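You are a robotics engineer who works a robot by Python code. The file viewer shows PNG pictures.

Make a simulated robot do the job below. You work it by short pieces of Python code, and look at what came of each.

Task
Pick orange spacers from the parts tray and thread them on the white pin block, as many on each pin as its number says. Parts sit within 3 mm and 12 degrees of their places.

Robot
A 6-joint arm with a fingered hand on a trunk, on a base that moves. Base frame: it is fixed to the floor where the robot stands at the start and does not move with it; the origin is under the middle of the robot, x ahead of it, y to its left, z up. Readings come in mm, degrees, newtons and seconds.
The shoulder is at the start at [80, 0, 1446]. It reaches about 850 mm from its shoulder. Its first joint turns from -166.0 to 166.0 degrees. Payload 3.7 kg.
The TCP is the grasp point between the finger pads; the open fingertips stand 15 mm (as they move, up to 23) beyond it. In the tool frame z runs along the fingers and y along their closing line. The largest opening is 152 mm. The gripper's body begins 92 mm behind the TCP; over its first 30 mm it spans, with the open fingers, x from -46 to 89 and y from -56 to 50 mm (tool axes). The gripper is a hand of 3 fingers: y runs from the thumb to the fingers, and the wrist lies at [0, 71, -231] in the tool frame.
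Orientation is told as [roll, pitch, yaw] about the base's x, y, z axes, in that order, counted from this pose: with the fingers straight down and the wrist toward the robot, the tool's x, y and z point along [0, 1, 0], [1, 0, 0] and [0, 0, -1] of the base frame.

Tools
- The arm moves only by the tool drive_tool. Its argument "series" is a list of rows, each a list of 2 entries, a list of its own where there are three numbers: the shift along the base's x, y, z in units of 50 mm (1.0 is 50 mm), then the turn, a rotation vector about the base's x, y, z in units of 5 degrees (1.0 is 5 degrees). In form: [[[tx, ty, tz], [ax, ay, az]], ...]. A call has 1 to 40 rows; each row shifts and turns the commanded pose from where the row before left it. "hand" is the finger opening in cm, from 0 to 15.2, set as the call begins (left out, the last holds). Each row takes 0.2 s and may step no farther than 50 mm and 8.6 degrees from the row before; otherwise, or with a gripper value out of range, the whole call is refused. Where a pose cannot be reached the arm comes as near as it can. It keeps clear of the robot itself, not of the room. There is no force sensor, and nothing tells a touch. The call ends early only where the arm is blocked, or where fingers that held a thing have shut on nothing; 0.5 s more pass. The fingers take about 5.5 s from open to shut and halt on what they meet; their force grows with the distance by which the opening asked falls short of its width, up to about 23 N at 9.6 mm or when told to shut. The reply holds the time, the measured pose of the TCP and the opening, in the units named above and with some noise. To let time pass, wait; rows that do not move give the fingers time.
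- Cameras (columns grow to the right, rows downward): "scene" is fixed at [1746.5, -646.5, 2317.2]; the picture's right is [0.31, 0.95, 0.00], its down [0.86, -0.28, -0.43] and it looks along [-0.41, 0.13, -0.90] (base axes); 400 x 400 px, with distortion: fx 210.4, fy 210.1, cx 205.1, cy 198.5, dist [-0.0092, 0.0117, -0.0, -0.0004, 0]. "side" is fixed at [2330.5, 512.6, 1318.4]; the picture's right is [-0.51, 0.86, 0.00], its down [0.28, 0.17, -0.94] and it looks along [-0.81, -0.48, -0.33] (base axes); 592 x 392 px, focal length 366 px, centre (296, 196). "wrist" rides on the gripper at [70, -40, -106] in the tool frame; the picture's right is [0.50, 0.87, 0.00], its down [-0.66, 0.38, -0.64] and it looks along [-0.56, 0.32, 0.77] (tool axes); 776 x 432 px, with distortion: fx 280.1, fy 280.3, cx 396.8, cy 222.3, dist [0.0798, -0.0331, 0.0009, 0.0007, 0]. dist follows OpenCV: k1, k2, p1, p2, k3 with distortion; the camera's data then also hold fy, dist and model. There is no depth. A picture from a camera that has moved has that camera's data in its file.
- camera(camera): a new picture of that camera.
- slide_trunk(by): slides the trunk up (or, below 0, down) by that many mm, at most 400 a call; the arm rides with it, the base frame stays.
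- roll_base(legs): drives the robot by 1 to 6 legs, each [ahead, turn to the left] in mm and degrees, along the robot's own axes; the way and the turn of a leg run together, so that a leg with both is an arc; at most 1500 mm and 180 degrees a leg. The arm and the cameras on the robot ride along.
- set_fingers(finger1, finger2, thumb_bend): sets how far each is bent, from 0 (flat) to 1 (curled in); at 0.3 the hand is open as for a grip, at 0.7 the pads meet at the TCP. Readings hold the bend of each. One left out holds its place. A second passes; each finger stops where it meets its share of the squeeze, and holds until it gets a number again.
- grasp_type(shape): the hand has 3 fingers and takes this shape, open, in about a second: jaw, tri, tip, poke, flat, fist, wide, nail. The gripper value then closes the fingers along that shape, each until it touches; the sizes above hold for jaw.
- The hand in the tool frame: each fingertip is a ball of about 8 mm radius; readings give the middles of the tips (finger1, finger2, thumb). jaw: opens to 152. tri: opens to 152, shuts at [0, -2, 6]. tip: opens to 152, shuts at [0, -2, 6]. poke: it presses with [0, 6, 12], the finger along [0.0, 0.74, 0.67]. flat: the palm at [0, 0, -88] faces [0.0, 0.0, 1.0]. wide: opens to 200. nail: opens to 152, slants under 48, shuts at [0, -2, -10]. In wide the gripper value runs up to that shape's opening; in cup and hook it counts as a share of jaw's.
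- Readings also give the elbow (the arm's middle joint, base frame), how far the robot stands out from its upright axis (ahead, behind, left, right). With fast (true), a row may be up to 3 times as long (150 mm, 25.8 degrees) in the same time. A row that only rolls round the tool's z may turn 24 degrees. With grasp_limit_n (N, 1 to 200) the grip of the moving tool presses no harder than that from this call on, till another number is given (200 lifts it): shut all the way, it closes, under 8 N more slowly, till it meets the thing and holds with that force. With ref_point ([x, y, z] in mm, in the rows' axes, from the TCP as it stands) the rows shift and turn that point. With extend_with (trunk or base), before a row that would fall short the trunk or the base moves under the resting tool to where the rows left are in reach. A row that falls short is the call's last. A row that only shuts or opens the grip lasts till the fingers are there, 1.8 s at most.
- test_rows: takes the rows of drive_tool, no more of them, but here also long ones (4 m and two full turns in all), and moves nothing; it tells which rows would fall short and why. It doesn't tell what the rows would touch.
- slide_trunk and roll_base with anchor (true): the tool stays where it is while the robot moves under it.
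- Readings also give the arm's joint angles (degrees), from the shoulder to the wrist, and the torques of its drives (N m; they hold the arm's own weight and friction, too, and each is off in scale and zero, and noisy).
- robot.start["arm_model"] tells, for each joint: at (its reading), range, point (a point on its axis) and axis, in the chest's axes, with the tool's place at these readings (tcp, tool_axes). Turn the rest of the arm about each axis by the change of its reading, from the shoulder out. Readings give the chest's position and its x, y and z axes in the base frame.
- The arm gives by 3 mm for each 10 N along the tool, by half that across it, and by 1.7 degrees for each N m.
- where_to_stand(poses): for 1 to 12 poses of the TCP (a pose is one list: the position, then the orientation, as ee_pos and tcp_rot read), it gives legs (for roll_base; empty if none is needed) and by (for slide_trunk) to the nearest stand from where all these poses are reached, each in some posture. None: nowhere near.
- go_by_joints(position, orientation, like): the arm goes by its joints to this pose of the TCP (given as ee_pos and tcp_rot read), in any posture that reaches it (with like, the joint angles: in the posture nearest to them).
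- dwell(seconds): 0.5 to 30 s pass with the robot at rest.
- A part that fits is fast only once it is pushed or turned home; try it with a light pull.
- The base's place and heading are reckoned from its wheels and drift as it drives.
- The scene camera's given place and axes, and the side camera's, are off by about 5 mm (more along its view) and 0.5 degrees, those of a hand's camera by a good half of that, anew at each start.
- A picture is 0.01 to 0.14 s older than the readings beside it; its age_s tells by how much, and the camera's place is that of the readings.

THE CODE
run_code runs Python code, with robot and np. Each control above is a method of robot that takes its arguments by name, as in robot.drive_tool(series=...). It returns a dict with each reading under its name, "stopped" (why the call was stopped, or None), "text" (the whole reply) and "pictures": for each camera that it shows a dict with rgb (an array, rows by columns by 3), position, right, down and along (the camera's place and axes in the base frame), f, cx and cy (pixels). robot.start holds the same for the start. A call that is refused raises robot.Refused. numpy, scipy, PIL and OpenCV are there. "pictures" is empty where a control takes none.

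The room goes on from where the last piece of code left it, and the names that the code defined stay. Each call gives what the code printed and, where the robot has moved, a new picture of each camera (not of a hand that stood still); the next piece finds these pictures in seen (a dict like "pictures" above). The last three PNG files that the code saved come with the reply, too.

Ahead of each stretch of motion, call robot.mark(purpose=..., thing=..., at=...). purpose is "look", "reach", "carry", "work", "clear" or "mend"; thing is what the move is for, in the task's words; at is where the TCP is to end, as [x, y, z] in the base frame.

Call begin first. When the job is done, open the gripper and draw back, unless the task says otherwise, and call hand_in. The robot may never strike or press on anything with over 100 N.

Request:
begin()

```text
The code runs in /workdir/runs/start0.
clock: 0.0
ee_pos: [530.0, -84.6, 923.9]
tcp_rot: [0.0, 0.0, 0.0]
grip_width: 151.7
shape: jaw
bend: [0.3, 0.3, 0.3]
fingertips: [[73.4, 42.0, 6.3], [-72.4, 41.9, 5.3], [-0.3, -84.0, 5.9]]
joint angles: [9.2, 49.7, 0.0, 26.0, -6.5, -115.2, -9.9]
joint torques: [1.3, 9.7, -0.88, 4.89, 0.27, -0.3, -0.12]
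elbow: [361.0, -46.3, 1251.1]
trunk travel left (down, up): [-807.0, 33.0]
robot x, y, heading: [0.1, 1.2, 0.1]
stands out: [656.0, 268.0, 304.0, 304.0]
chest position: [0.2, -0.3, 1446.1]
chest axes: [[1.0, 0.0, 0.0], [0.0, 1.0, 0.0], [0.0, 0.0, 1.0]]
at 0 s; pictures: scene, wrist, side
```

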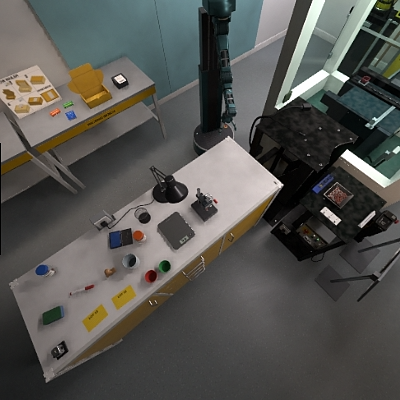

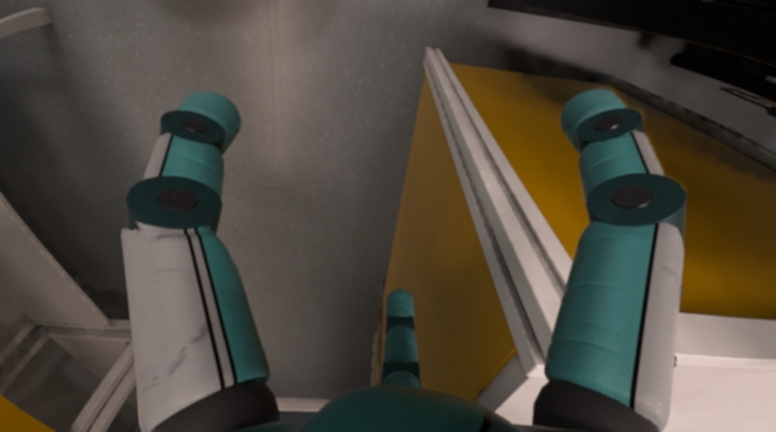

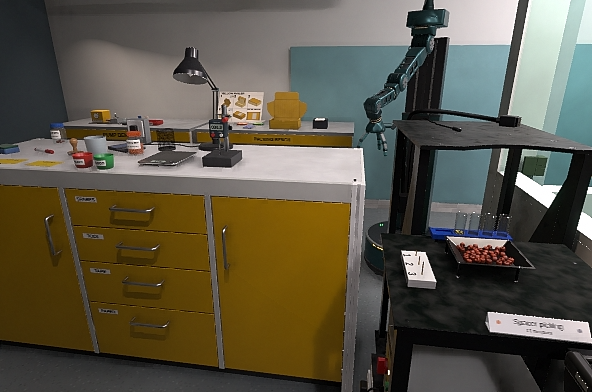

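```python
from PIL import Image
import cv2
print(robot.start.keys())
print(robot.start['arm_model'])
P=robot.start['pictures']
for k,v in P.items(): print(k,{a:b for a,b in v.items() if a!='rgb'})
def up(rgb,box,s,name):
    im=Image.fromarray(rgb).crop(box); im=im.resize((int(im.width*s),int(im.height*s)),Image.BICUBIC); im.save(name)
up(P['side']['rgb'],(370,180,592,392),5,'a.png')
up(P['scene']['rgb'],(230,80,400,290),5,'b.png')
up(P['scene']['rgb'],(0,0,400,400),3,'c.png')
```

```text
dict_keys(['stopped', 'text', 'clock', 'ee_pos', 'tcp_rot', 'grip_width', 'shape', 'bend', 'fingertips', 'joint angles', 'joint torques', 'elbow', 'trunk travel left (down, up)', 'robot x, y, heading', 'stands out', 'chest position', 'chest axes', 'pictures', 'arm_model'])
{'at': [9.2, 49.68, 0.0, 25.99, -6.51, -115.17, -9.85], 'range': [[-164.0, 164.0], [-66.0, 124.0], [0.0, 0.0], [2.0, 147.0], [-164.0, 164.0], [-115.0, 55.0], [-172.0, 172.0]], 'point': [[79.9, 0.0, 98.3], [79.9, 0.0, 0.1], [157.0, -12.4, -66.2], [359.2, -45.2, -194.0], [430.7, -56.8, -248.7], [601.0, -84.3, -292.7], [556.0, -84.3, -346.4]], 'axis': [[0.0, 0.0, -1.0], [-0.1598, -0.9871, 0.0], [0.0, 0.0, 0.0], [-0.1598, -0.9871, 0.0], [0.9565, -0.1549, -0.2474], [-0.1311, -0.9853, 0.1099], [-0.6427, 0.0, -0.7661]], 'slides': [False, False, False, False, False, False, False], 'tcp': [530.3, -84.3, -523.3], 'tool_axes': [[0.0, 1.0, 0.0], [1.0, 0.0, 0.0001], [0.0001, 0.0, -1.0]]}
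scene {'position': array([1746.5, -646.5, 2317.2]), 'right': array([0.3067, 0.9518, 0.    ]), 'down': array([ 0.8613, -0.2775, -0.4256]), 'along': array([-0.4051,  0.1305, -0.9049]), 'f': 210.4, 'cx': 205.1, 'cy': 198.5, 'fy': 210.1, 'dist': array([-0.0092,  0.0117, -0.    , -0.0004,  0.    ]), 'model': 'radial', 'age_s': 0.106}
wrist {'position': array([ 488.7,  -14. , 1028.3]), 'right': array([8.661e-01, 4.998e-01, 4.000e-04]), 'down': array([ 0.3821, -0.6627,  0.6441]), 'along': array([ 0.3222, -0.5577, -0.765 ]), 'f': 280.1, 'cx': 396.8, 'cy': 222.3, 'fy': 280.3, 'dist': array([ 0.0798, -0.0331,  0.0009,  0.0007,  0.    ]), 'model': 'radial', 'age_s': 0.036}
side {'position': array([2330.5,  512.6, 1318.4]), 'right': array([-0.5118,  0.8591,  0.    ]), 'down': array([ 0.2834,  0.1688, -0.944 ]), 'along': array([-0.811 , -0.4831, -0.3298]), 'f': 366.0, 'cx': 296.0, 'cy': 196.0, 'age_s': 0.113}
at 0 s; pictures: a.png, b.png, c.png
```

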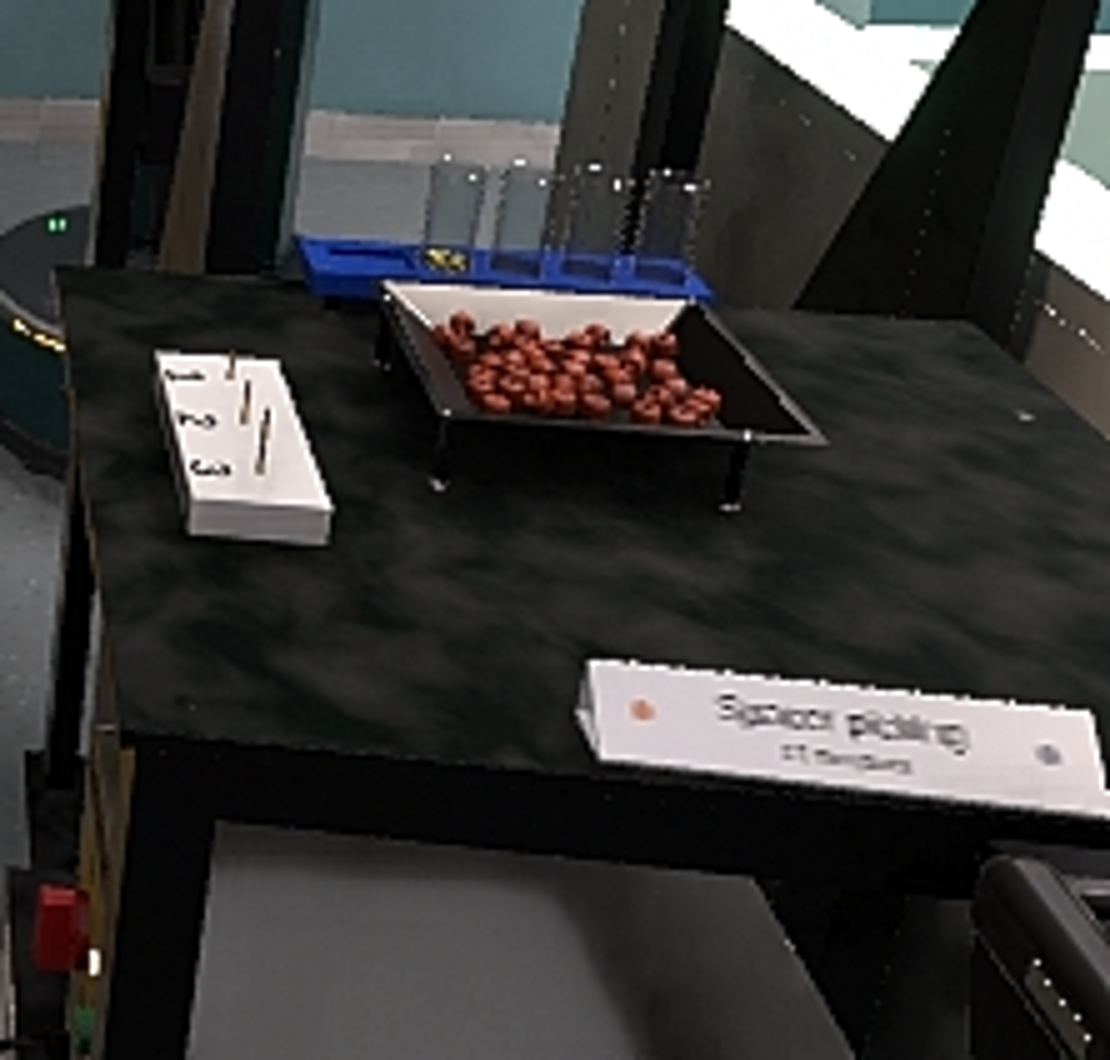

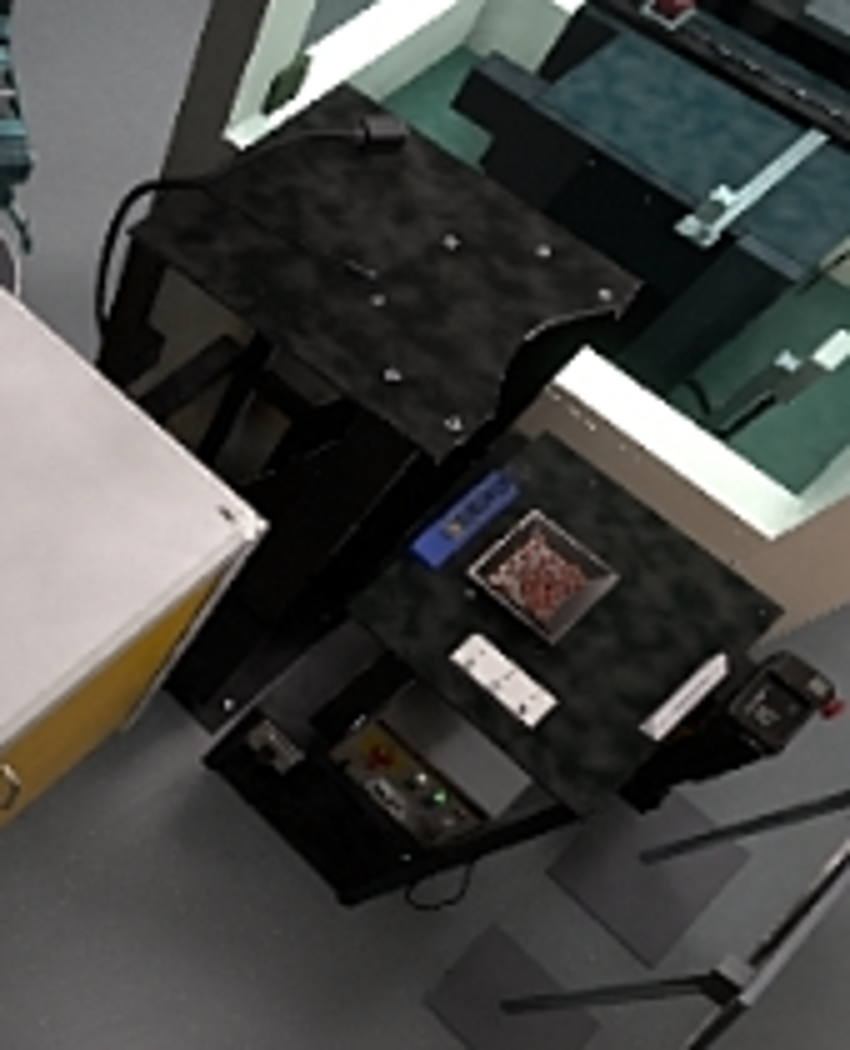

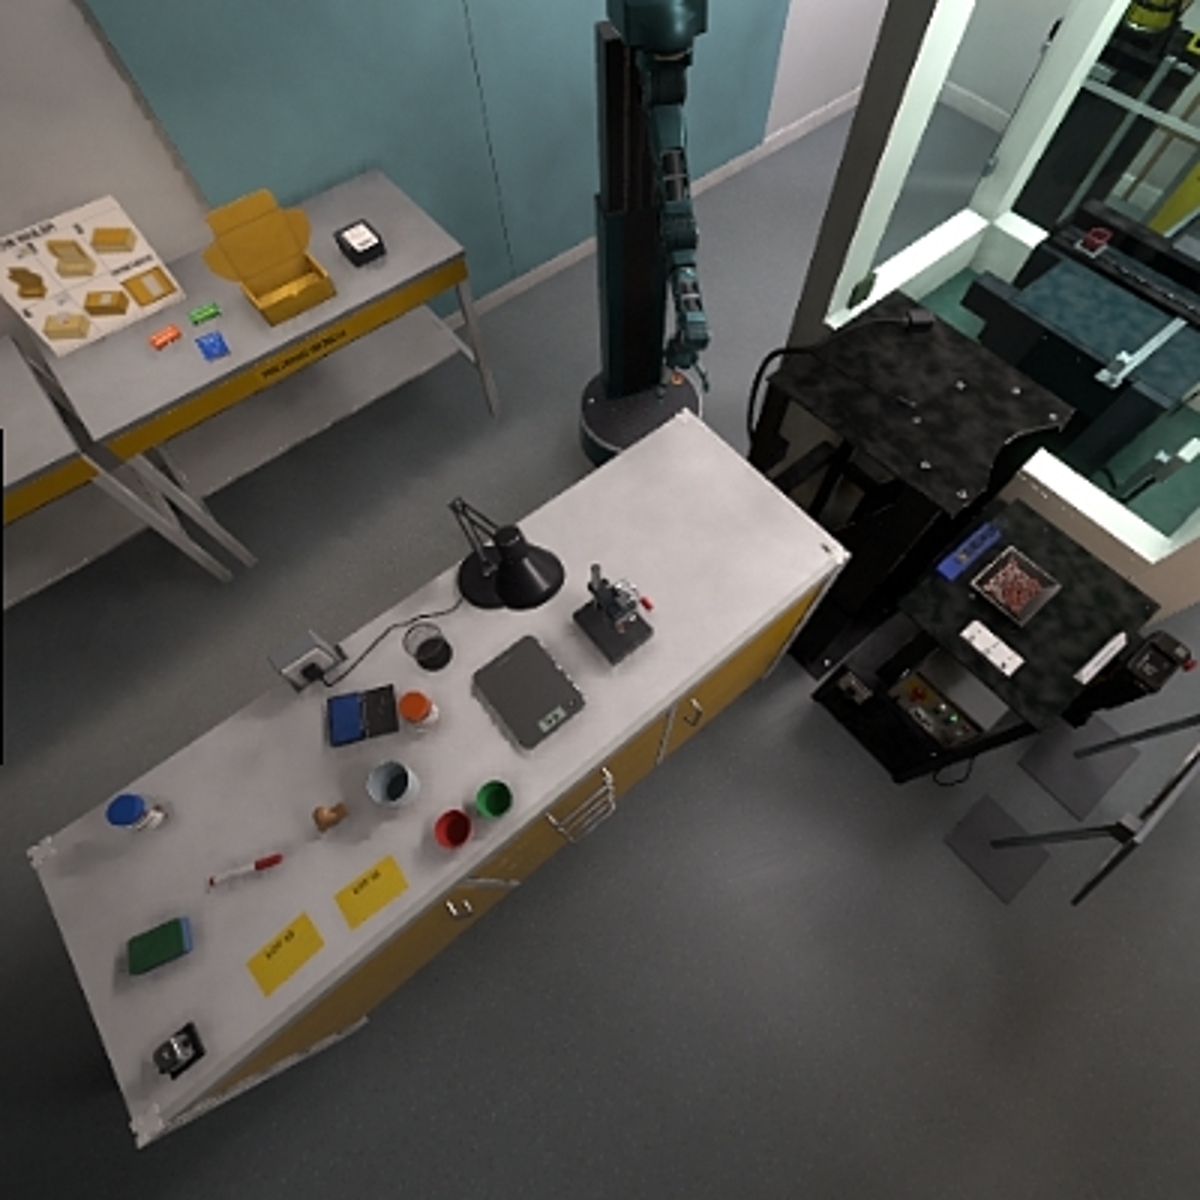

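```python
def Kof(c): return np.array([[c['f'],0,c['cx']],[0,c.get('fy',c['f']),c['cy']],[0,0,1.]])
def ray(c,u,v):
    d=c.get('dist',np.zeros(5))
    x,y=cv2.undistortPoints(np.array([[[u,v]]],float),Kof(c),np.array(d,float))[0,0]
    r=c['right']*x+c['down']*y+c['along']; return np.array(c['position'],float), r/np.linalg.norm(r)
def proj(c,p):
    p=np.atleast_2d(p).astype(float)-c['position']
    q=np.stack([p@c['right'],p@c['down'],p@c['along']],1)
    o,_=cv2.projectPoints(q,np.zeros(3),np.zeros(3),Kof(c),np.array(c.get('dist',np.zeros(5)),float))
    return o[:,0,:]
def onz(c,u,v,z):
    o,r=ray(c,u,v); return o+r*(z-o[2])/r[2]
def tri(*rs):
    A=np.zeros((3,3));b=np.zeros(3)
    for o,r in rs:
        M=np.eye(3)-np.outer(r,r);A+=M;b+=M@o
    p=np.linalg.solve(A,b)
    return p,[float(np.linalg.norm(np.cross(p-o,r))) for o,r in rs]
np.set_printoptions(precision=1,suppress=True)
sc,sd=P['scene'],P['side']
def A(u,v): return (370+u/5-.5,180+v/5-.5)
def B(u,v): return (230+u/5-.5,80+v/5-.5)
pairs={'block near left':(A(189,502),B(533,727)),'block near right':(A(331,507),B(557,702)),'block far left':(A(155,352),B(450,657)),'block far right':(A(277,358),B(476,633)),
'tray nl':(A(445,412),B(553,643)),'tray nr':(A(828,442),B(619,574)),'tray fl':(A(383,284),B(469,572)),'tray fr':(A(697,301),B(538,510)),
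'table nl':(A(120,728),B(585,815)),'table fl':(A(57,268),B(350,603)),'table fr':(A(965,322),B(548,432)),
'bench corner':((363,181),(850/3,555/3)),'bench back corner':((362,149),(685/3,410/3)),
'shelf fl':((393,121),B(130,232)),'shelf nl':((417,145),B(440,462))}
for k,(a,b) in pairs.items(): print(k,*tri(ray(sd,*a),ray(sc,*b)))
```

```text
block near left [1595.4  372.6  883. ] [11.851609444842392, 11.8516094448425]
block near right [1572.3  426.7  884.5] [10.236035223803807, 10.236035223803711]
block far left [1463.7  319.   882.4] [10.03187417205507, 10.031874172055302]
block far right [1441.7  374.7  884. ] [9.782971273079664, 9.782971273079582]
tray nl [1493.5  459.2  902.5] [9.769275488406599, 9.769275488406853]
tray nr [1426.7  613.4  901.3] [12.824737444070067, 12.82473744407016]
tray fl [1353.1  408.8  897.4] [9.455911624587088, 9.455911624587117]
tray fr [1294.7  557.4  902.8] [13.791451761819463, 13.79145176181961]
table nl [1728.2  385.2  859.9] [13.710153592213047, 13.710153592213112]
table fl [1337.5  230.7  860.7] [14.51237443989949, 14.512374439899505]
table fr [1158.3  689.2  865. ] [12.865292821597473, 12.86529282159734]
bench corner [1220.7  116.4  971.5] [7.988674162352194, 7.988674162352425]
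bench back corner [ 662.5 -100.5  954.6] [9.438661194134898, 9.43866119413511]
shelf fl [ 753.7   65.7 1111.8] [10.610828421667234, 10.610828421667138]
shelf nl [1260.7  288.6 1119.5] [12.700681707675987, 12.700681707676148]
at 0 s; pictures: none, as the robot has not moved
```

```python
def C(u,v): return (u/3-.5,v/3-.5)
for n,p,z in [('bench',(685,410),955),('bench',(850,555),955),('bench',(140,1145),955),('bench',(30,852),955),
 ('packing leg',(495,415),0),('packing leg2',(255,565),0),('packing leg3',(228,580),0),('cart foot',(897,782),0),('cart foot',(812,698),0),('cart foot',(897,782),100),('cart foot',(812,698),100),
 ('plate',(945,840),0),('plate',(985,795),0),('plate',(1050,850),0),('plate',(1010,903),0),('plate2',(1018,762),0),('plate2',(1080,820),0),('plate2',(1140,757),0),('benchfoot',(765,680),0),('benchfoot',(368,1022),0),('wall',(510,285),0),('wall',(860,100),0),('wall',(0,610),0),('corner',(0,1199),0),('corner',(1199,1199),0),('corner',(0,600),0)]:
    print(n,p,onz(sc,*C(*p),z))
def ortho(c,z,x0,x1,y0,y1,res):
    xs=np.arange(x1,x0,-res);ys=np.arange(y1,y0,-res)
    X,Y=np.meshgrid(xs,ys,indexing='ij')
    pts=np.stack([X.ravel(),Y.ravel(),np.full(X.size,z)],1)
    uv=proj(c,pts).astype(np.float32)
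    uv[((pts-c['position'])@c['along'])<=0]=-100
    uv=uv.reshape(*X.shape,2)
    return cv2.remap(c['rgb'],uv[...,0],uv[...,1],cv2.INTER_CUBIC)
def grid(im,x0,x1,y0,y1,res,step):
    im=im.copy()
    for x in range(int(np.ceil(x0/step))*step,int(x1),step):
        r=int((x1-x)/res);cv2.line(im,(0,r),(im.shape[1],r),(0,255,255),1);cv2.putText(im,str(x),(2,r-2),0,.4,(255,255,0))
    for y in range(int(np.ceil(y0/step))*step,int(y1),step):
        r=int((y1-y)/res);cv2.line(im,(r,0),(r,im.shape[0]),(0,255,255),1);cv2.putText(im,str(y),(r+2,12),0,.4,(255,255,0))
    return im
a=(-2000,3500,-3500,2000,5)
Image.fromarray(grid(ortho(sc,0,*a),*a,500)).save('a.png')
Image.fromarray(grid(ortho(sc,955,*a),*a,500)).save('b.png')
up(sd['rgb'],(0,0,592,392),2.5,'c.png')
```

```text
bench (685, 410) [648.2 -93.8 955. ]
bench (850, 555) [1204.   132.4  955. ]
bench (140, 1145) [ 1862. -1526.   955.]
bench (30, 852) [ 1313.9 -1738.2   955. ]
packing leg (495, 415) [-367.1 -566.7    0. ]
packing leg2 (255, 565) [  107.2 -1699.9     0. ]
packing leg3 (228, 580) [  145.  -1810.8     0. ]
cart foot (897, 782) [1712.   416.1    0. ]
cart foot (812, 698) [1337.1  260.     0. ]
cart foot (897, 782) [1713.5  370.3  100. ]
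cart foot (812, 698) [1354.8  220.9  100. ]
plate (945, 840) [1936.3  479.1   -0. ]
plate (985, 795) [1847.9  691.2    0. ]
plate (1050, 850) [2074.1  803.9    0. ]
plate (1010, 903) [2174.1  582.5    0. ]
plate2 (1018, 762) [1783.7  867.5    0. ]
plate2 (1080, 820) [2022.2  960.1    0. ]
plate2 (1140, 757) [1902.7 1297.7    0. ]
benchfoot (765, 680) [1217.2  119.3    0. ]
benchfoot (368, 1022) [ 1853.9 -1486.3     0. ]
wall (510, 285) [-1205.6  -289.6     0. ]
wall (860, 100) [-2187.3  2270.9     0. ]
wall (0, 610) [    6.2 -2681.9     0. ]
corner (0, 1199) [ 1936.7 -2493.8     0. ]
corner (1199, 1199) [2957.2  656.4    0. ]
corner (0, 600) [  -41.6 -2685.8     0. ]
at 0 s; pictures: a.png, b.png, c.png
```

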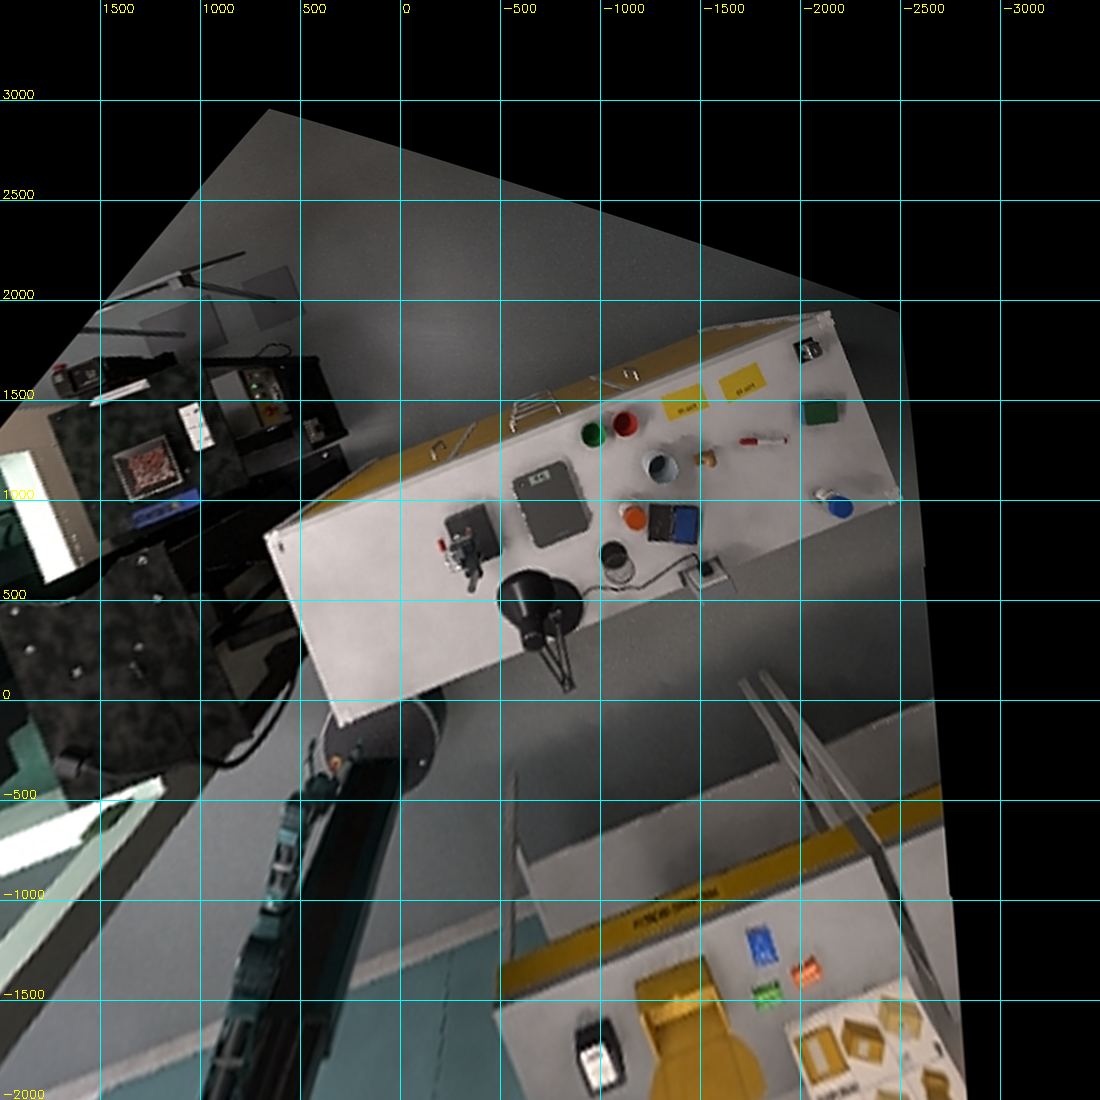

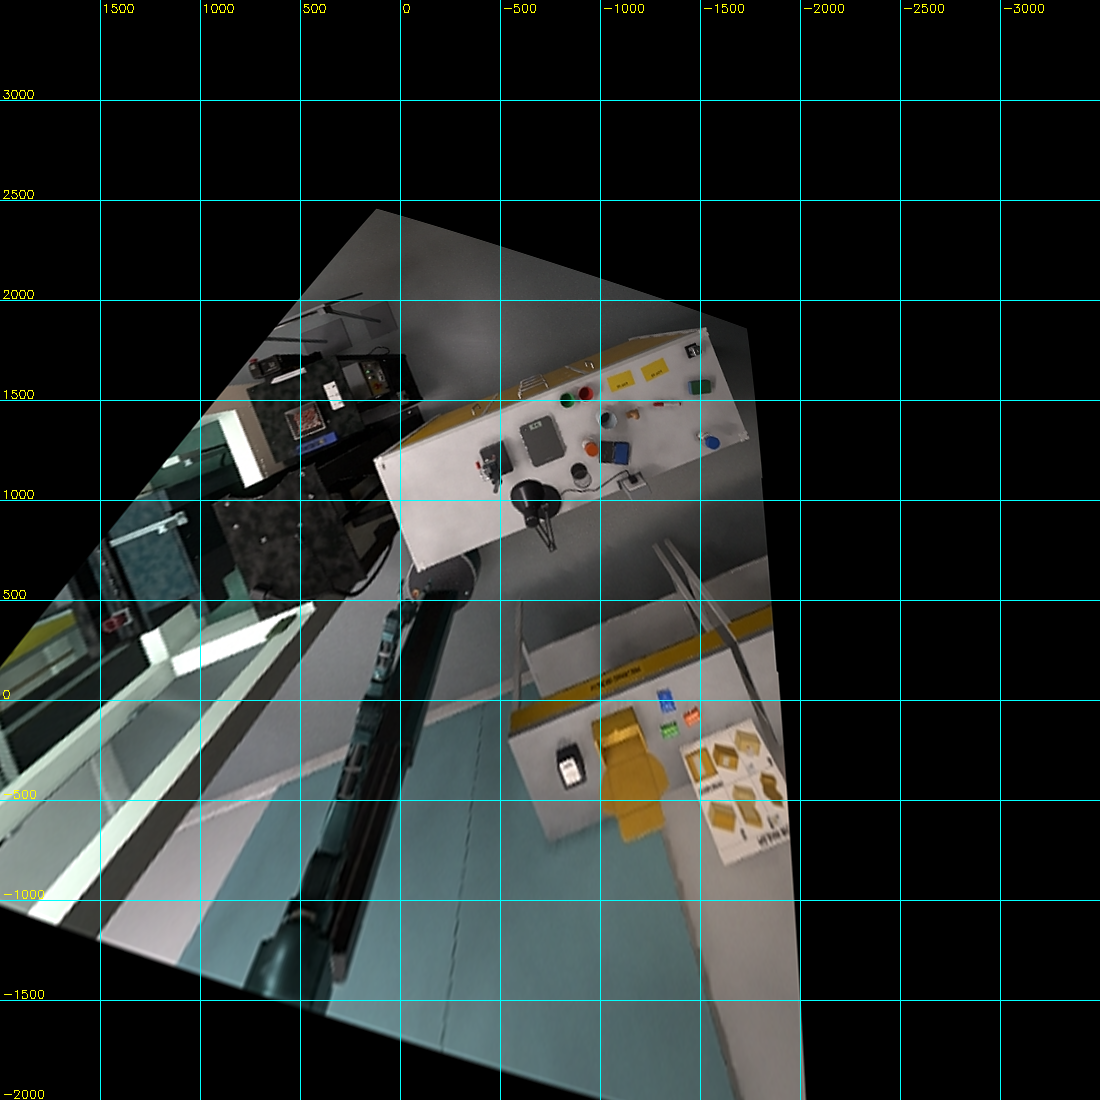

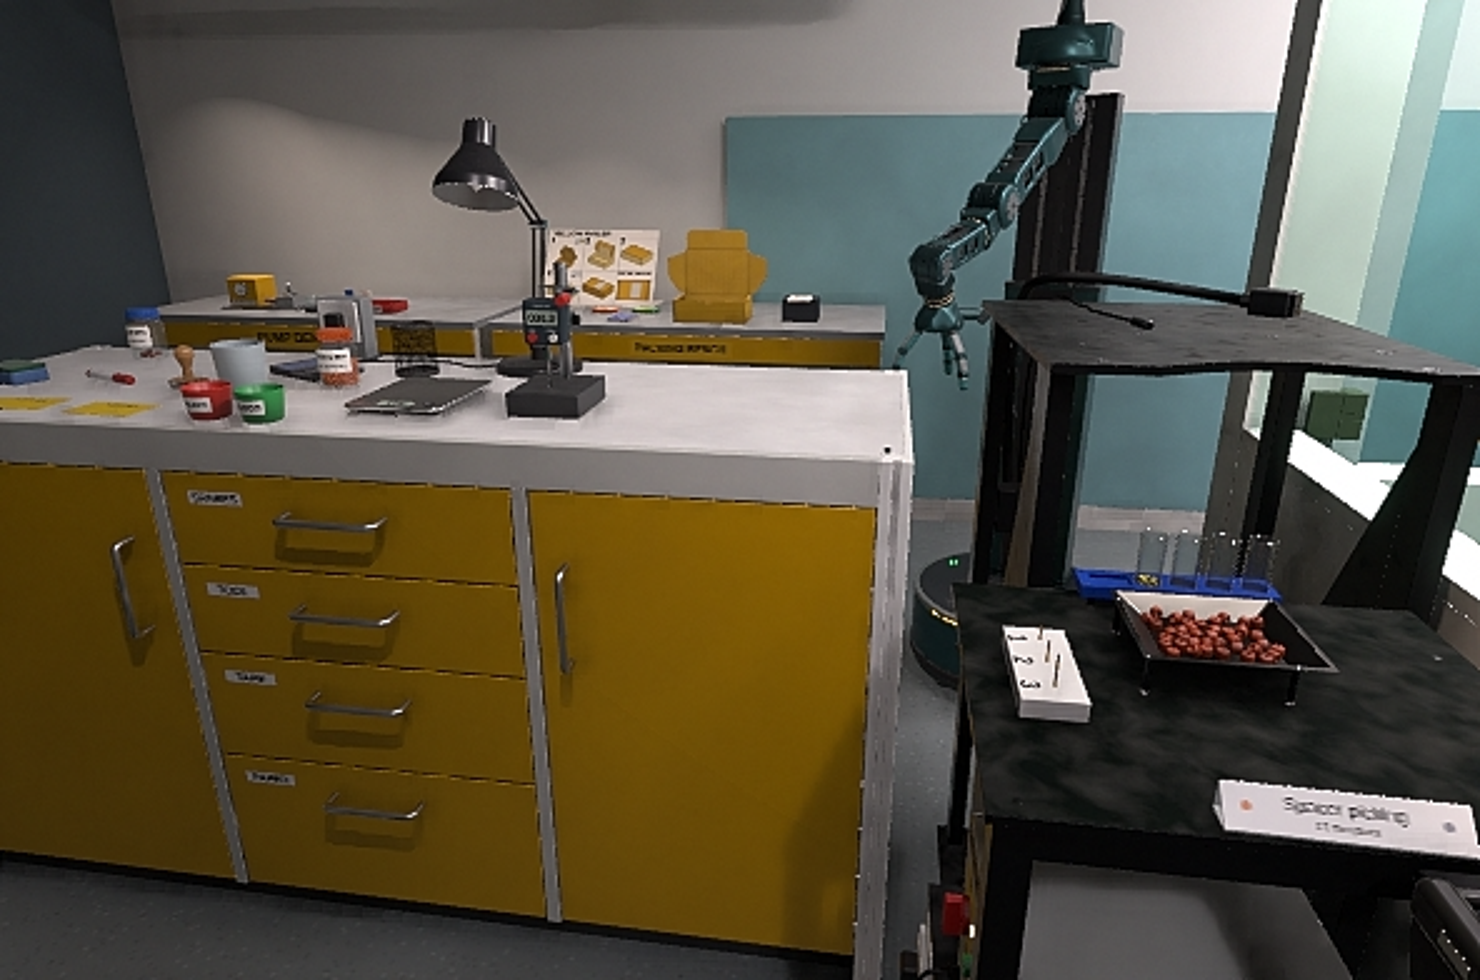

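```python
th=np.radians(22.0)
U=np.array([np.cos(th),np.sin(th),0]);V=np.array([-np.sin(th),np.cos(th),0]);Z=np.array([0,0,1.])
RM=np.stack([U,V,Z])
def room(p): return RM@np.array(p,float)
def base(q): return RM.T@np.array(q,float)
def onplane(c,u,v,n,d):
    o,r=ray(c,u,v); return o+r*(d-o@n)/(r@n)
def D(u,v): return (u/2.5-.5,v/2.5-.5)
for p in [(165,285),(113,0),(140,150)]:
    print('corner',room(onplane(sd,*D(*p),U,-1226)))
print('pump table end',room(onplane(sd,*D(155,312),U,-550)), room(onplane(sd,*D(200,297),U,-1150)))
print('packing end',room(onplane(sd,*D(885,335),U,-550)))
print('wall foot',room(onz(sd,*D(940,520),0)),room(onz(sd,*D(1150,532),0)))
print('cams',room(sd['position']),room(sc['position']))
for n,p,z in [('bench',(685,410),955),('bench',(850,555),955),('bench',(140,1145),955),('bench',(30,852),955),
 ('packing leg',(495,415),0),('packing leg2',(255,565),0),('packing leg3',(228,580),0),('cart foot',(897,782),0),('cart foot',(812,698),0),
 ('plate',(945,840),0),('plate',(1010,903),0),('benchfoot',(765,680),0),('benchfoot',(368,1022),0),('wall',(510,285),0),('wall',(860,100),0),('corner',(0,1199),0),('corner',(1199,1199),0),('corner',(0,600),0),('corner',(0,800),0),('corner',(0,1000),0),('corner',(300,1199),0),('corner',(600,1199),0)]:
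    print(n,p,room(onz(sc,*C(*p),z)))
print('lamp',tri(ray(sd,*D(478,120)),ray(sc,*C(508,535))), room(tri(ray(sd,*D(540,222)),ray(sc,*C(457,503)))[0]))
print(room(robot.start['ee_pos']))
up(sc['rgb'],(0,130,130,400),4,'a.png')
up(sd['rgb'],(0,0,200,200),5,'b.png')
up(P['wrist']['rgb'],(0,0,776,432),2,'c.png')
```

```text
corner [-1226.  -3456.1   858.3]
corner [-1226.  -3429.3  1950. ]
corner [-1226.  -3444.5  1401.9]
pump table end [ -550.  -2939.7   850.6] [-1150.  -3238.3   821.3]
packing end [-550.  -390.4  835.1]
wall foot [-1152.9  -133.2     0. ] [-1145.3   664.5     0. ]
cams [2352.8 -397.7 1318.4] [ 1377.1 -1253.7  2317.2]
bench (685, 410) [ 565.9 -329.8  955. ]
bench (850, 555) [1165.9 -328.2  955. ]
bench (140, 1145) [ 1154.8 -2112.4   955. ]
bench (30, 852) [  567.1 -2103.8   955. ]
packing leg (495, 415) [-552.7 -387.9    0. ]
packing leg2 (255, 565) [ -537.4 -1616.3     0. ]
packing leg3 (228, 580) [ -543.9 -1733.3     0. ]
cart foot (897, 782) [1743.2 -255.5    0. ]
cart foot (812, 698) [1337.1 -259.8    0. ]
plate (945, 840) [1974.7 -281.1   -0. ]
plate (1010, 903) [2234.  -274.4    0. ]
benchfoot (765, 680) [1173.3 -345.3    0. ]
benchfoot (368, 1022) [ 1162.1 -2072.6     0. ]
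wall (510, 285) [-1226.3   183.1     0. ]
wall (860, 100) [-1177.3  2925.      0. ]
corner (0, 1199) [  861.5 -3037.7     0. ]
corner (1199, 1199) [2987.8 -499.2    0. ]
corner (0, 600) [-1044.6 -2474.6     0. ]
corner (0, 800) [ -241.4 -2722.3     0. ]
corner (0, 1000) [  377.2 -2905.6     0. ]
corner (300, 1199) [ 1401.1 -2423.7     0. ]
corner (600, 1199) [ 1941.1 -1784.9     0. ]
lamp (array([1177.5, -658.7, 1400.2]), [8.571584809383182, 8.571584809382975]) [  616.3 -1047.4  1230.7]
[ 459.7 -277.   923.9]
at 0 s; pictures: a.png, b.png, c.png
```

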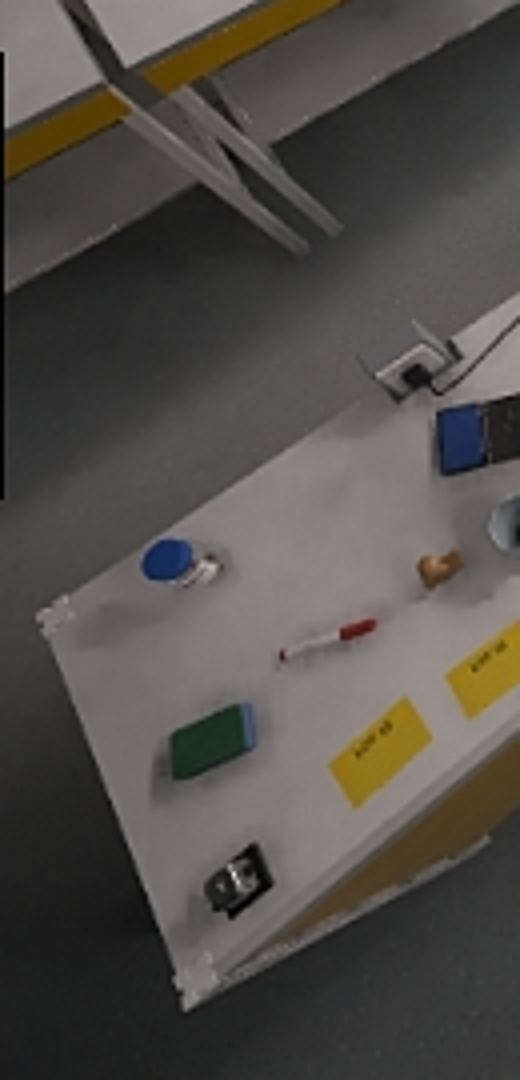

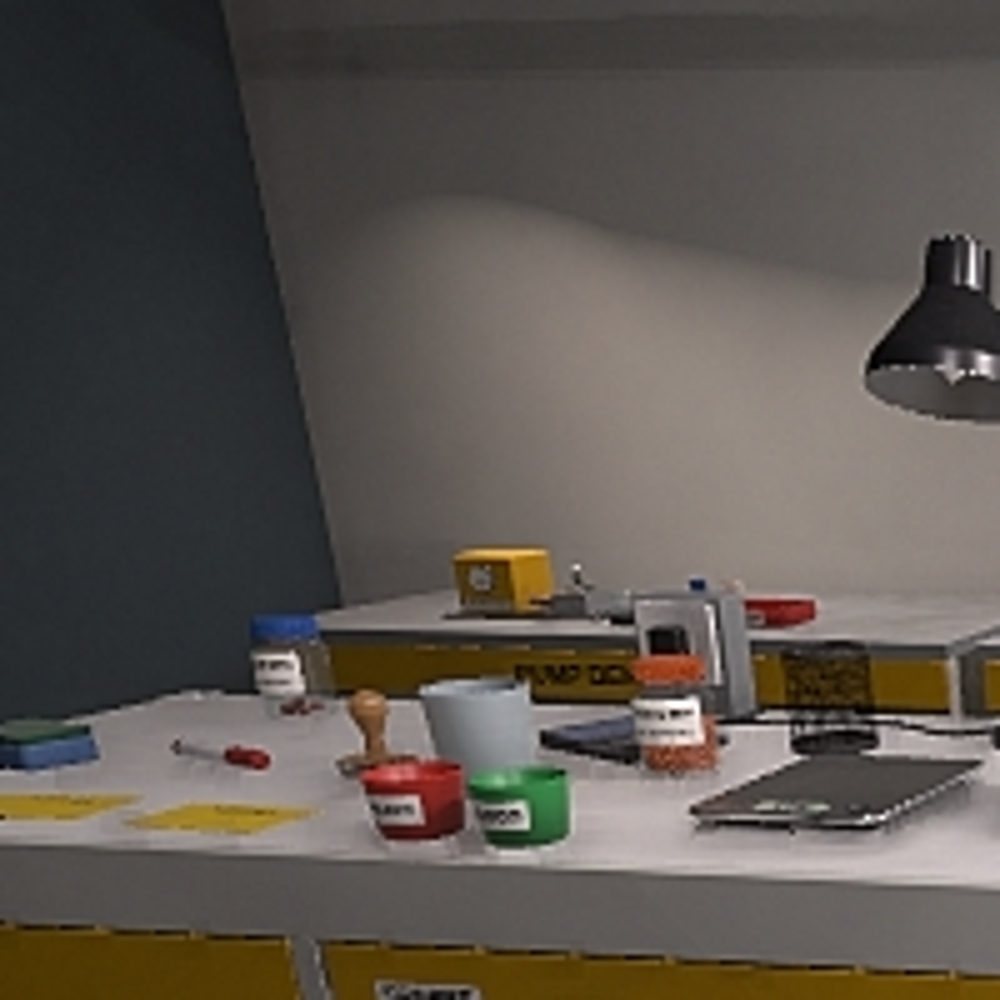

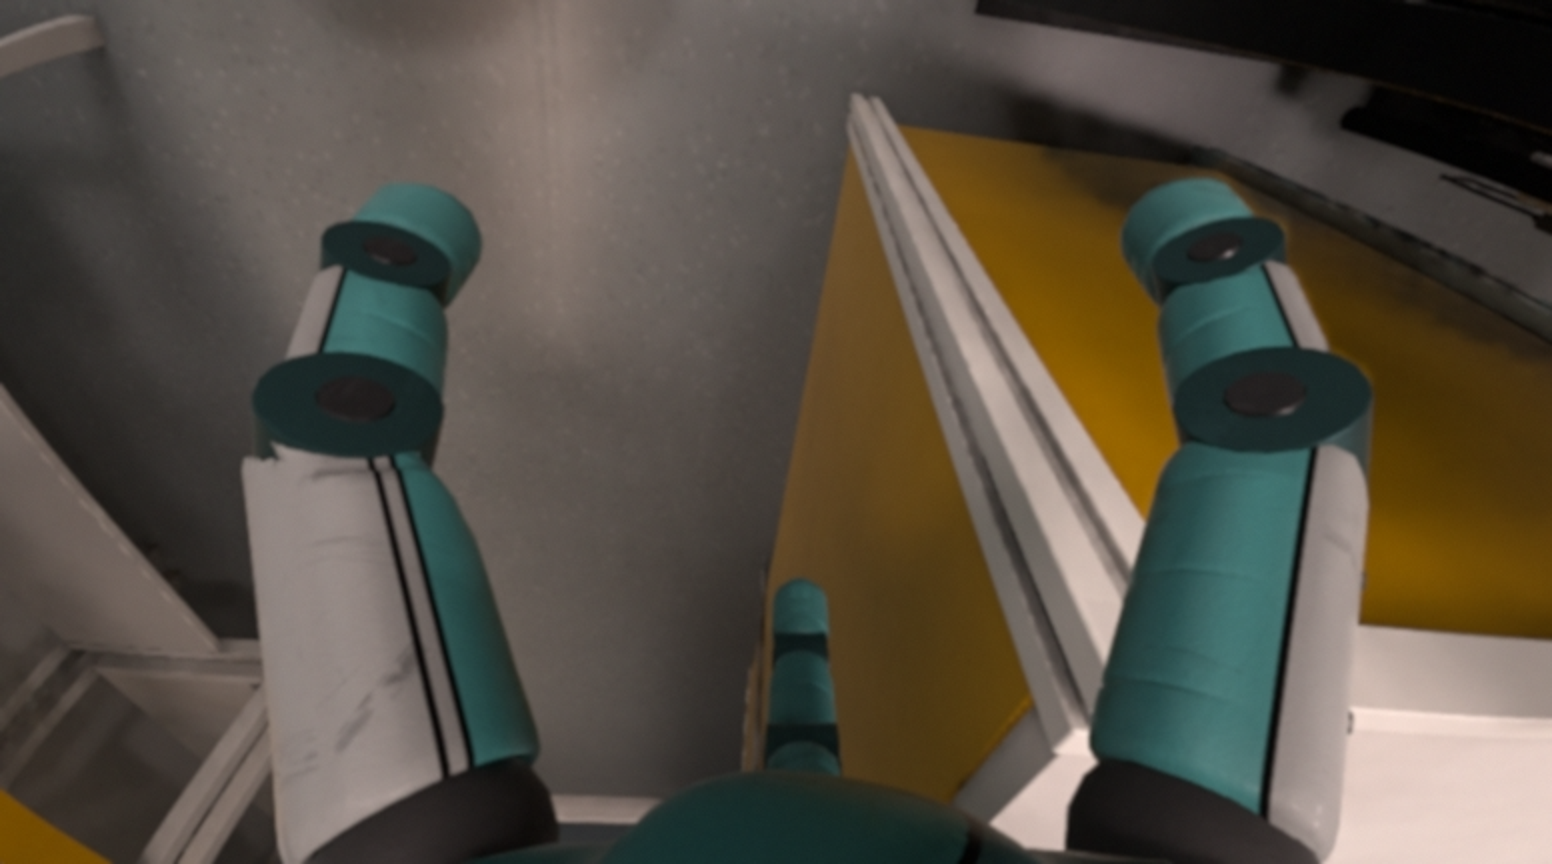

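```python
from scipy.spatial.transform import Rotation as Ro
from scipy.optimize import least_squares
AM=robot.start['arm_model']
q0=np.array(AM['at']);PT=np.array(AM['point']);AX=np.array(AM['axis']);RG=np.array(AM['range'])
R0=np.array([[0,1,0],[1,0,0],[0,0,-1.]]).T
def fk(q,allp=False):
    R=np.eye(3);t=np.zeros(3);ps=[]
    for i in range(7):
        ps.append(R@PT[i]+t)
        if i==2: continue
        Ri=Ro.from_rotvec(AX[i]/np.linalg.norm(AX[i])*np.radians(q[i]-q0[i])).as_matrix()
        t=R@(PT[i]-Ri@PT[i])+t;R=R@Ri
    p=R@np.array(AM['tcp'])+t;Rt=R@np.array(AM['tool_axes']).T
    return (p,Rt,ps) if allp else (p,Rt)
def Rrpy(r): return Ro.from_euler('xyz',r,degrees=True).as_matrix()@R0
def rpyR(R): return Ro.from_matrix(R@R0.T).as_euler('xyz',degrees=True)
IDX=[0,1,3,4,5,6]
def ik(p,R,qs=q0):
    def f(x):
        q=np.zeros(7);q[IDX]=x;a,b=fk(q)
        return np.r_[a-p,300*Ro.from_matrix(b@R.T).as_rotvec()]
    s=least_squares(f,np.clip(np.array(qs)[IDX],RG[IDX,0]+.1,RG[IDX,1]-.1),bounds=(RG[IDX,0],RG[IDX,1]))
    q=np.zeros(7);q[IDX]=s.x;return q,np.linalg.norm(s.fun)
for z in (-560,-450,-350):
  for x in (400,480,630):
    print('x,z',x,z)
    for sg in (1,-1):
      q=q0
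      for yaw in (0,30,60,90,120,150,175):
        q,e=ik(np.array([x,0,z]),Rrpy([0,0,sg*yaw]),q)
        if sg==1: print('   ',sg*yaw,q,round(e,1))
```

```text
x,z 400 -560
    0 [   0.    32.6    0.    38.2    0.  -115.    -0. ] 70.5
    30 [  -3.5   19.2    0.    62.8  -18.8 -115.   -31.1] 63.7
    60 [  -8.3    9.9    0.    84.6  -34.1 -115.   -61.9] 22.8
    90 [ -12.4    4.8    0.    94.4  -40.5 -105.1  -86.5] 0.0
    120 [ -12.1   -1.3    0.   101.6  -37.8  -86.8 -110.3] 0.0
    150 [  -7.8   -6.3    0.   106.9  -24.9  -69.  -139.8] 0.0
    175 [  -1.9   -8.2    0.   108.7   -5.4  -60.8 -172. ] 1.9
x,z 480 -560
    0 [   0.    40.7    0.    32.8    0.  -115.    -0. ] 19.8
    30 [  -4.2   35.9    0.    42.4  -18.  -115.   -28.3] 18.2
    60 [  -8.    25.4    0.    64.3  -33.4 -113.1  -58.9] 0.0
    90 [-10.   18.7   0.   75.1 -39.9 -99.4 -84.8] 0.0
    120 [  -9.5   12.1    0.    84.9  -37.4  -82.5 -110.3] 0.0
    150 [  -5.9    7.     0.    91.7  -24.3  -66.5 -140.8] 0.0
    175 [  -1.6    5.2    0.    94.    -5.4  -59.4 -172. ] 3.0
x,z 630 -560
    0 [   0.    55.3    0.    13.5    0.  -100.1   -0. ] 75.7
    30 [ -3.2  55.    0.   13.5 -17.  -96.8 -24.4] 70.0
    60 [ -5.7  54.1   0.   13.5 -31.3 -87.4 -47. ] 54.0
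    90 [ -7.1  52.8   0.   13.5 -41.2 -73.3 -67.9] 31.0
    120 [ -6.7  51.5   0.   13.5 -45.3 -55.9 -89.9] 5.9
    150 [  -4.2   55.5    0.     2.   -44.1  -31.7 -112.9] 11.9
    175 [  -0.8   55.2    0.     2.   -11.4  -19.5 -164.8] 19.8
x,z 400 -450
    0 [   0.    59.8    0.     2.     0.  -115.    -0. ] 122.3
    30 [  -5.4   60.1    0.     2.   -16.5 -114.2  -24.3] 127.3
    60 [ -10.2   59.4    0.     2.   -30.2 -106.3  -46.9] 142.9
    90 [-13.7  58.4   0.    2.  -39.6 -94.3 -67.9] 166.6
    120 [-14.7  57.6   0.    2.  -43.3 -78.6 -90.3] 194.6
    150 [ -10.9   57.9    0.     2.   -35.4  -59.8 -121.9] 220.6
    175 [  -2.2   58.6    0.     2.    -7.9  -47.8 -168.4] 232.2
x,z 480 -450
    0 [   0.    64.4    0.     2.     0.  -114.3   -0. ] 66.1
    30 [  -4.4   64.1    0.     2.   -17.  -111.2  -25.3] 71.9
    60 [  -8.2   63.4    0.     2.   -30.8 -102.6  -48.7] 88.4
    90 [-10.7  62.5   0.    2.  -39.9 -89.6 -70.5] 112.9
    120 [-10.9  61.9   0.    2.  -42.5 -73.3 -93.7] 141.0
    150 [  -7.5   61.9    0.     2.   -33.   -54.9 -125.9] 165.7
    175 [  -1.4   62.2    0.     2.    -7.   -44.5 -169.6] 175.9
x,z 630 -450
    0 [   0.    64.5    0.    13.5    0.  -113.2   -0. ] 40.0
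    30 [  -3.3   64.2    0.    13.5  -18.  -109.5  -27.8] 33.9
    60 [ -5.9  63.5   0.   13.5 -31.9 -99.4 -53. ] 16.5
    90 [ -7.3  67.6   0.    2.  -40.4 -79.7 -71.5] 6.1
    120 [ -7.   66.9   0.    2.  -42.6 -62.7 -95. ] 33.5
    150 [  -4.5   66.5    0.     2.   -32.6  -44.9 -127.1] 55.9
    175 [  -0.8   66.4    0.     2.    -6.8  -35.7 -169.9] 64.6
x,z 400 -350
    0 [   0.    65.6    0.     2.     0.  -115.    -0. ] 178.1
    30 [  -2.8   67.     0.     2.   -18.4 -115.   -31.4] 174.1
    60 [  -8.5   69.4    0.     2.   -32.1 -115.   -55.8] 176.4
    90 [ -12.7   69.9    0.     2.   -40.  -106.   -77.8] 199.7
    120 [ -13.3   70.1    0.     2.   -40.3  -90.7 -101.8] 228.0
    150 [  -9.4   71.1    0.     2.   -28.9  -74.5 -133.5] 253.3
    175 [  -1.8   72.1    0.     2.    -5.7  -66.  -171.5] 264.0
x,z 480 -350
    0 [   0.    70.5    0.     2.     0.  -115.    -0. ] 116.3
    30 [  -3.    71.7    0.     2.   -18.5 -115.   -30.9] 110.4
    60 [  -7.9   73.7    0.     2.   -32.6 -114.2  -55.7] 115.9
    90 [ -10.2   73.3    0.     2.   -39.8 -100.8  -79.3] 141.2
    120 [ -10.2   73.4    0.     2.   -39.4  -84.9 -103.8] 169.7
    150 [  -6.9   74.1    0.     2.   -27.4  -69.  -135.5] 194.1
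    175 [  -1.3   74.7    0.     2.    -5.3  -61.3 -172. ] 203.9
x,z 630 -350
    0 [   0.    77.6    0.     2.     0.  -115.    -0. ] 26.9
    30 [  -3.3   77.1    0.     4.3  -18.7 -115.   -29.5] 14.6
    60 [  -6.    77.7    0.     2.   -32.4 -103.8  -55.1] 2.8
    90 [ -7.4  77.2   0.    2.  -39.7 -89.6 -78.7] 28.8
    120 [  -7.    76.9    0.     2.   -39.1  -73.  -103.5] 57.1
    150 [  -4.4   77.     0.     2.   -27.1  -57.1 -135.4] 80.0
    175 [  -0.8   77.1    0.     2.    -5.2  -49.7 -171.9] 88.8
at 0 s; pictures: none, as the robot has not moved
```

```python
qb=np.array([0,20,0,90,0,-90,0.])
def ik2(p,R,yaw=None):
    qs=qb.copy(); qs[6]=-np.clip(rpyR(R)[2],-165,165)
    return ik(np.array(p,float),R,qs)
def margin(q): return np.min(np.minimum(q-RG[:,0],RG[:,1]-q)[IDX])
for z in (-580,-500,-420,-340,-260):
  for x in (400,460,520,580,640):
    s=''
    for yaw in (0,30,60,90,120,150,170):
        q,e=ik2([x,0,z],Rrpy([0,0,yaw]))
        s+=f' | {yaw}: '+(f'el{q[3]:4.0f} w{q[5]:5.0f}' if e<.5 else '   ---      ')
    print(z,x,s)
```

```text
-580 400  | 0:    ---       | 30:    ---       | 60:    ---       | 90: el  90 w -102 | 120: el  97 w  -83 | 150: el 103 w  -65 | 170: el 104 w  -57
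-580 460  | 0:    ---       | 30:    ---       | 60: el  66 w -112 | 90: el  76 w  -98 | 120: el  85 w  -80 | 150: el  92 w  -63 | 170: el  94 w  -57
-580 520  | 0:    ---       | 30:    ---       | 60: el  38 w -101 | 90: el  56 w  -91 | 120: el  69 w  -76 | 150: el  77 w  -60 | 170: el  80 w  -53
-580 580  | 0:    ---       | 30:    ---       | 60:    ---       | 90:    ---       | 120: el  45 w  -67 | 150: el  58 w  -53 | 170: el  62 w  -47
-580 640  | 0:    ---       | 30:    ---       | 60:    ---       | 90:    ---       | 120:    ---       | 150:    ---       | 170: el  28 w  -32
-500 400  | 0:    ---       | 30:    ---       | 60:    ---       | 90: el 106 w -115 | 120: el 113 w  -97 | 150: el 118 w  -81 | 170: el 120 w  -75
-500 460  | 0:    ---       | 30:    ---       | 60:    ---       | 90: el  92 w -111 | 120: el 101 w  -94 | 150: el 107 w  -79 | 170: el 109 w  -74
-500 520  | 0:    ---       | 30:    ---       | 60:    ---       | 90: el  76 w -105 | 120: el  87 w  -89 | 150: el  94 w  -76 | 170: el  96 w  -70
-500 580  | 0:    ---       | 30:    ---       | 60: el  28 w -103 | 90: el  53 w  -97 | 120: el  68 w  -83 | 150: el  78 w  -70 | 170: el  81 w  -65
-500 640  | 0:    ---       | 30:    ---       | 60:    ---       | 90:    ---       | 120: el  39 w  -71 | 150: el  55 w  -61 | 170: el  60 w  -56
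-420 400  | 0:    ---       | 30:    ---       | 60:    ---       | 90:    ---       | 120: el 125 w -111 | 150: el 131 w  -98 | 170: el 133 w  -93
-420 460  | 0:    ---       | 30:    ---       | 60:    ---       | 90:    ---       | 120: el 113 w -107 | 150: el 119 w  -95 | 170: el 121 w  -91
-420 520  | 0:    ---       | 30:    ---       | 60:    ---       | 90:    ---       | 120: el  98 w -102 | 150: el 106 w  -90 | 170: el 108 w  -86
-420 580  | 0:    ---       | 30:    ---       | 60:    ---       | 90: el  69 w -109 | 120: el  81 w  -95 | 150: el  90 w  -84 | 170: el  93 w  -80
-420 640  | 0:    ---       | 30:    ---       | 60:    ---       | 90: el  36 w  -96 | 120: el  59 w  -86 | 150: el  71 w  -76 | 170: el  74 w  -72
-340 400  | 0:    ---       | 30:    ---       | 60:    ---       | 90:    ---       | 120:    ---       | 150:    ---       | 170:    ---      
-340 460  | 0:    ---       | 30:    ---       | 60:    ---       | 90:    ---       | 120:    ---       | 150: el 127 w -111 | 170:    ---      
-340 520  | 0:    ---       | 30:    ---       | 60:    ---       | 90:    ---       | 120: el 106 w -113 | 150: el 113 w -105 | 170:    ---      
-340 580  | 0:    ---       | 30:    ---       | 60:    ---       | 90:    ---       | 120: el  89 w -106 | 150: el  98 w  -97 | 170: el 100 w  -94
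-340 640  | 0:    ---       | 30:    ---       | 60:    ---       | 90: el  51 w -108 | 120: el  69 w  -97 | 150: el  79 w  -88 | 170: el  82 w  -85
-260 400  | 0:    ---       | 30:    ---       | 60:    ---       | 90:    ---       | 120:    ---       | 150:    ---       | 170:    ---      
-260 460  | 0:    ---       | 30:    ---       | 60:    ---       | 90:    ---       | 120:    ---       | 150:    ---       | 170:    ---      
-260 520  | 0:    ---       | 30:    ---       | 60:    ---       | 90:    ---       | 120:    ---       | 150:    ---       | 170:    ---      
-260 580  | 0:    ---       | 30:    ---       | 60:    ---       | 90:    ---       | 120:    ---       | 150: el 101 w -109 | 170:    ---      
-260 640  | 0:    ---       | 30:    ---       | 60:    ---       | 90:    ---       | 120: el  73 w -106 | 150: el  83 w  -99 | 170: el  86 w  -96
at 0 s; pictures: none, as the robot has not moved
```

```python
w=P['wrist']
print(room(onz(w,530,376,955)),room(onz(w,428,48,0)),room(onz(w,480,396,955)))
print(room(tri(ray(w,535,376),ray(sc,*C(685,410)))[0]))
def sim(legs,st=(0,0,-22)):
    u,v,h=st;out=[]
    for a,t in legs:
        for i in range(50):
            h+=t/100;u+=a/50*np.cos(np.radians(h));v+=a/50*np.sin(np.radians(h));h+=t/100;out.append((u,v,h))
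        print('  ',round(u),round(v),round(h,1))
    return np.array(out)
boxes={'bench':(566,1210,-2112,-328),'pack':(-1200,-540,-3250,-385),'wall':(-2000,4000,-4000,-3380),'cart':(700,1760,-300,300)}
def dbox(p,b): return np.hypot(max(b[0]-p[0],0,p[0]-b[1]),max(b[2]-p[1],0,p[1]-b[3]))
legs=[[0,-68],[1500,0],[420,0],[1320,90],[1320,90]]
o=sim(legs)
for n,b in boxes.items():
    r=[]
    for (x,y,rad) in [(0,0,304),(530,-85,93),(601,-84,55)]:
        c,s=np.cos(np.radians(o[:,2])),np.sin(np.radians(o[:,2]))
        r.append(round(min(dbox(p,b) for p in zip(o[:,0]+c*x-s*y,o[:,1]+s*x+c*y))-rad))
    print(n,r)
```

```text
[ 552.1 -365.1  955. ] [ 566.  -340.8    0. ] [ 533.  -400.4  955. ]
[ 556.5 -340.6  960.4]
   0 0 -90.0
   0 -1500 -90.0
   0 -1920 -90.0
   840 -2760 -0.0
   1681 -1920 90.0
bench [120, 27, -6]
pack [236, 362, 401]
wall [316, 301, 302]
cart [396, 154, 127]
at 0 s; pictures: none, as the robot has not moved
```

```python
def show(r):
    for k in ['stopped','clock','ee_pos','tcp_rot','grip_width','bend','fingertips','joint angles','robot x, y, heading','chest position','stands out']:
        print(k,r.get(k))
robot.mark(purpose='reach',thing='orange spacers in the parts tray',at=[float(x) for x in base([1520,-170,1040])])
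r=robot.roll_base(legs=[[0,-68],[1500,0],[420,0],[660,45]])
show(r);print(r['text'][:300])
x,y,h=r['robot x, y, heading'];print(room([x,y,0]),h-22)
```

```text
stopped None
clock 16.3
ee_pos [1719.0, -2454.4, 923.4]
tcp_rot [0.1, 0.0, -20.5]
grip_width 151.7
bend [0.3, 0.3, 0.3]
fingertips [[73.4, 42.0, 6.3], [-72.4, 41.9, 5.3], [-0.3, -84.0, 5.9]]
joint angles [9.2, 49.6, 0.0, 26.1, -6.5, -115.2, -9.9]
robot x, y, heading [1250.3, -2188.9, -20.4]
chest position [1252.1, -2189.9, 1446.1]
stands out [657.0, 268.0, 304.0, 304.0]
clock: 16.3
ee_pos: [1719.0, -2454.4, 923.4]
tcp_rot: [0.1, 0.0, -20.5]
grip_width: 151.7
shape: jaw
bend: [0.3, 0.3, 0.3]
fingertips: [[73.4, 42.0, 6.3], [-72.4, 41.9, 5.3], [-0.3, -84.0, 5.9]]
joint angles: [9.2, 49.6, 0.0, 26.1, -6.5, -115.2, -9.9]
joint torques: [1.17, 9.46, -0.92, 4.63, 0.25, -
[  339.3 -2497.9     0. ] -42.4
at 16 s; pictures: scene, wrist, side
```

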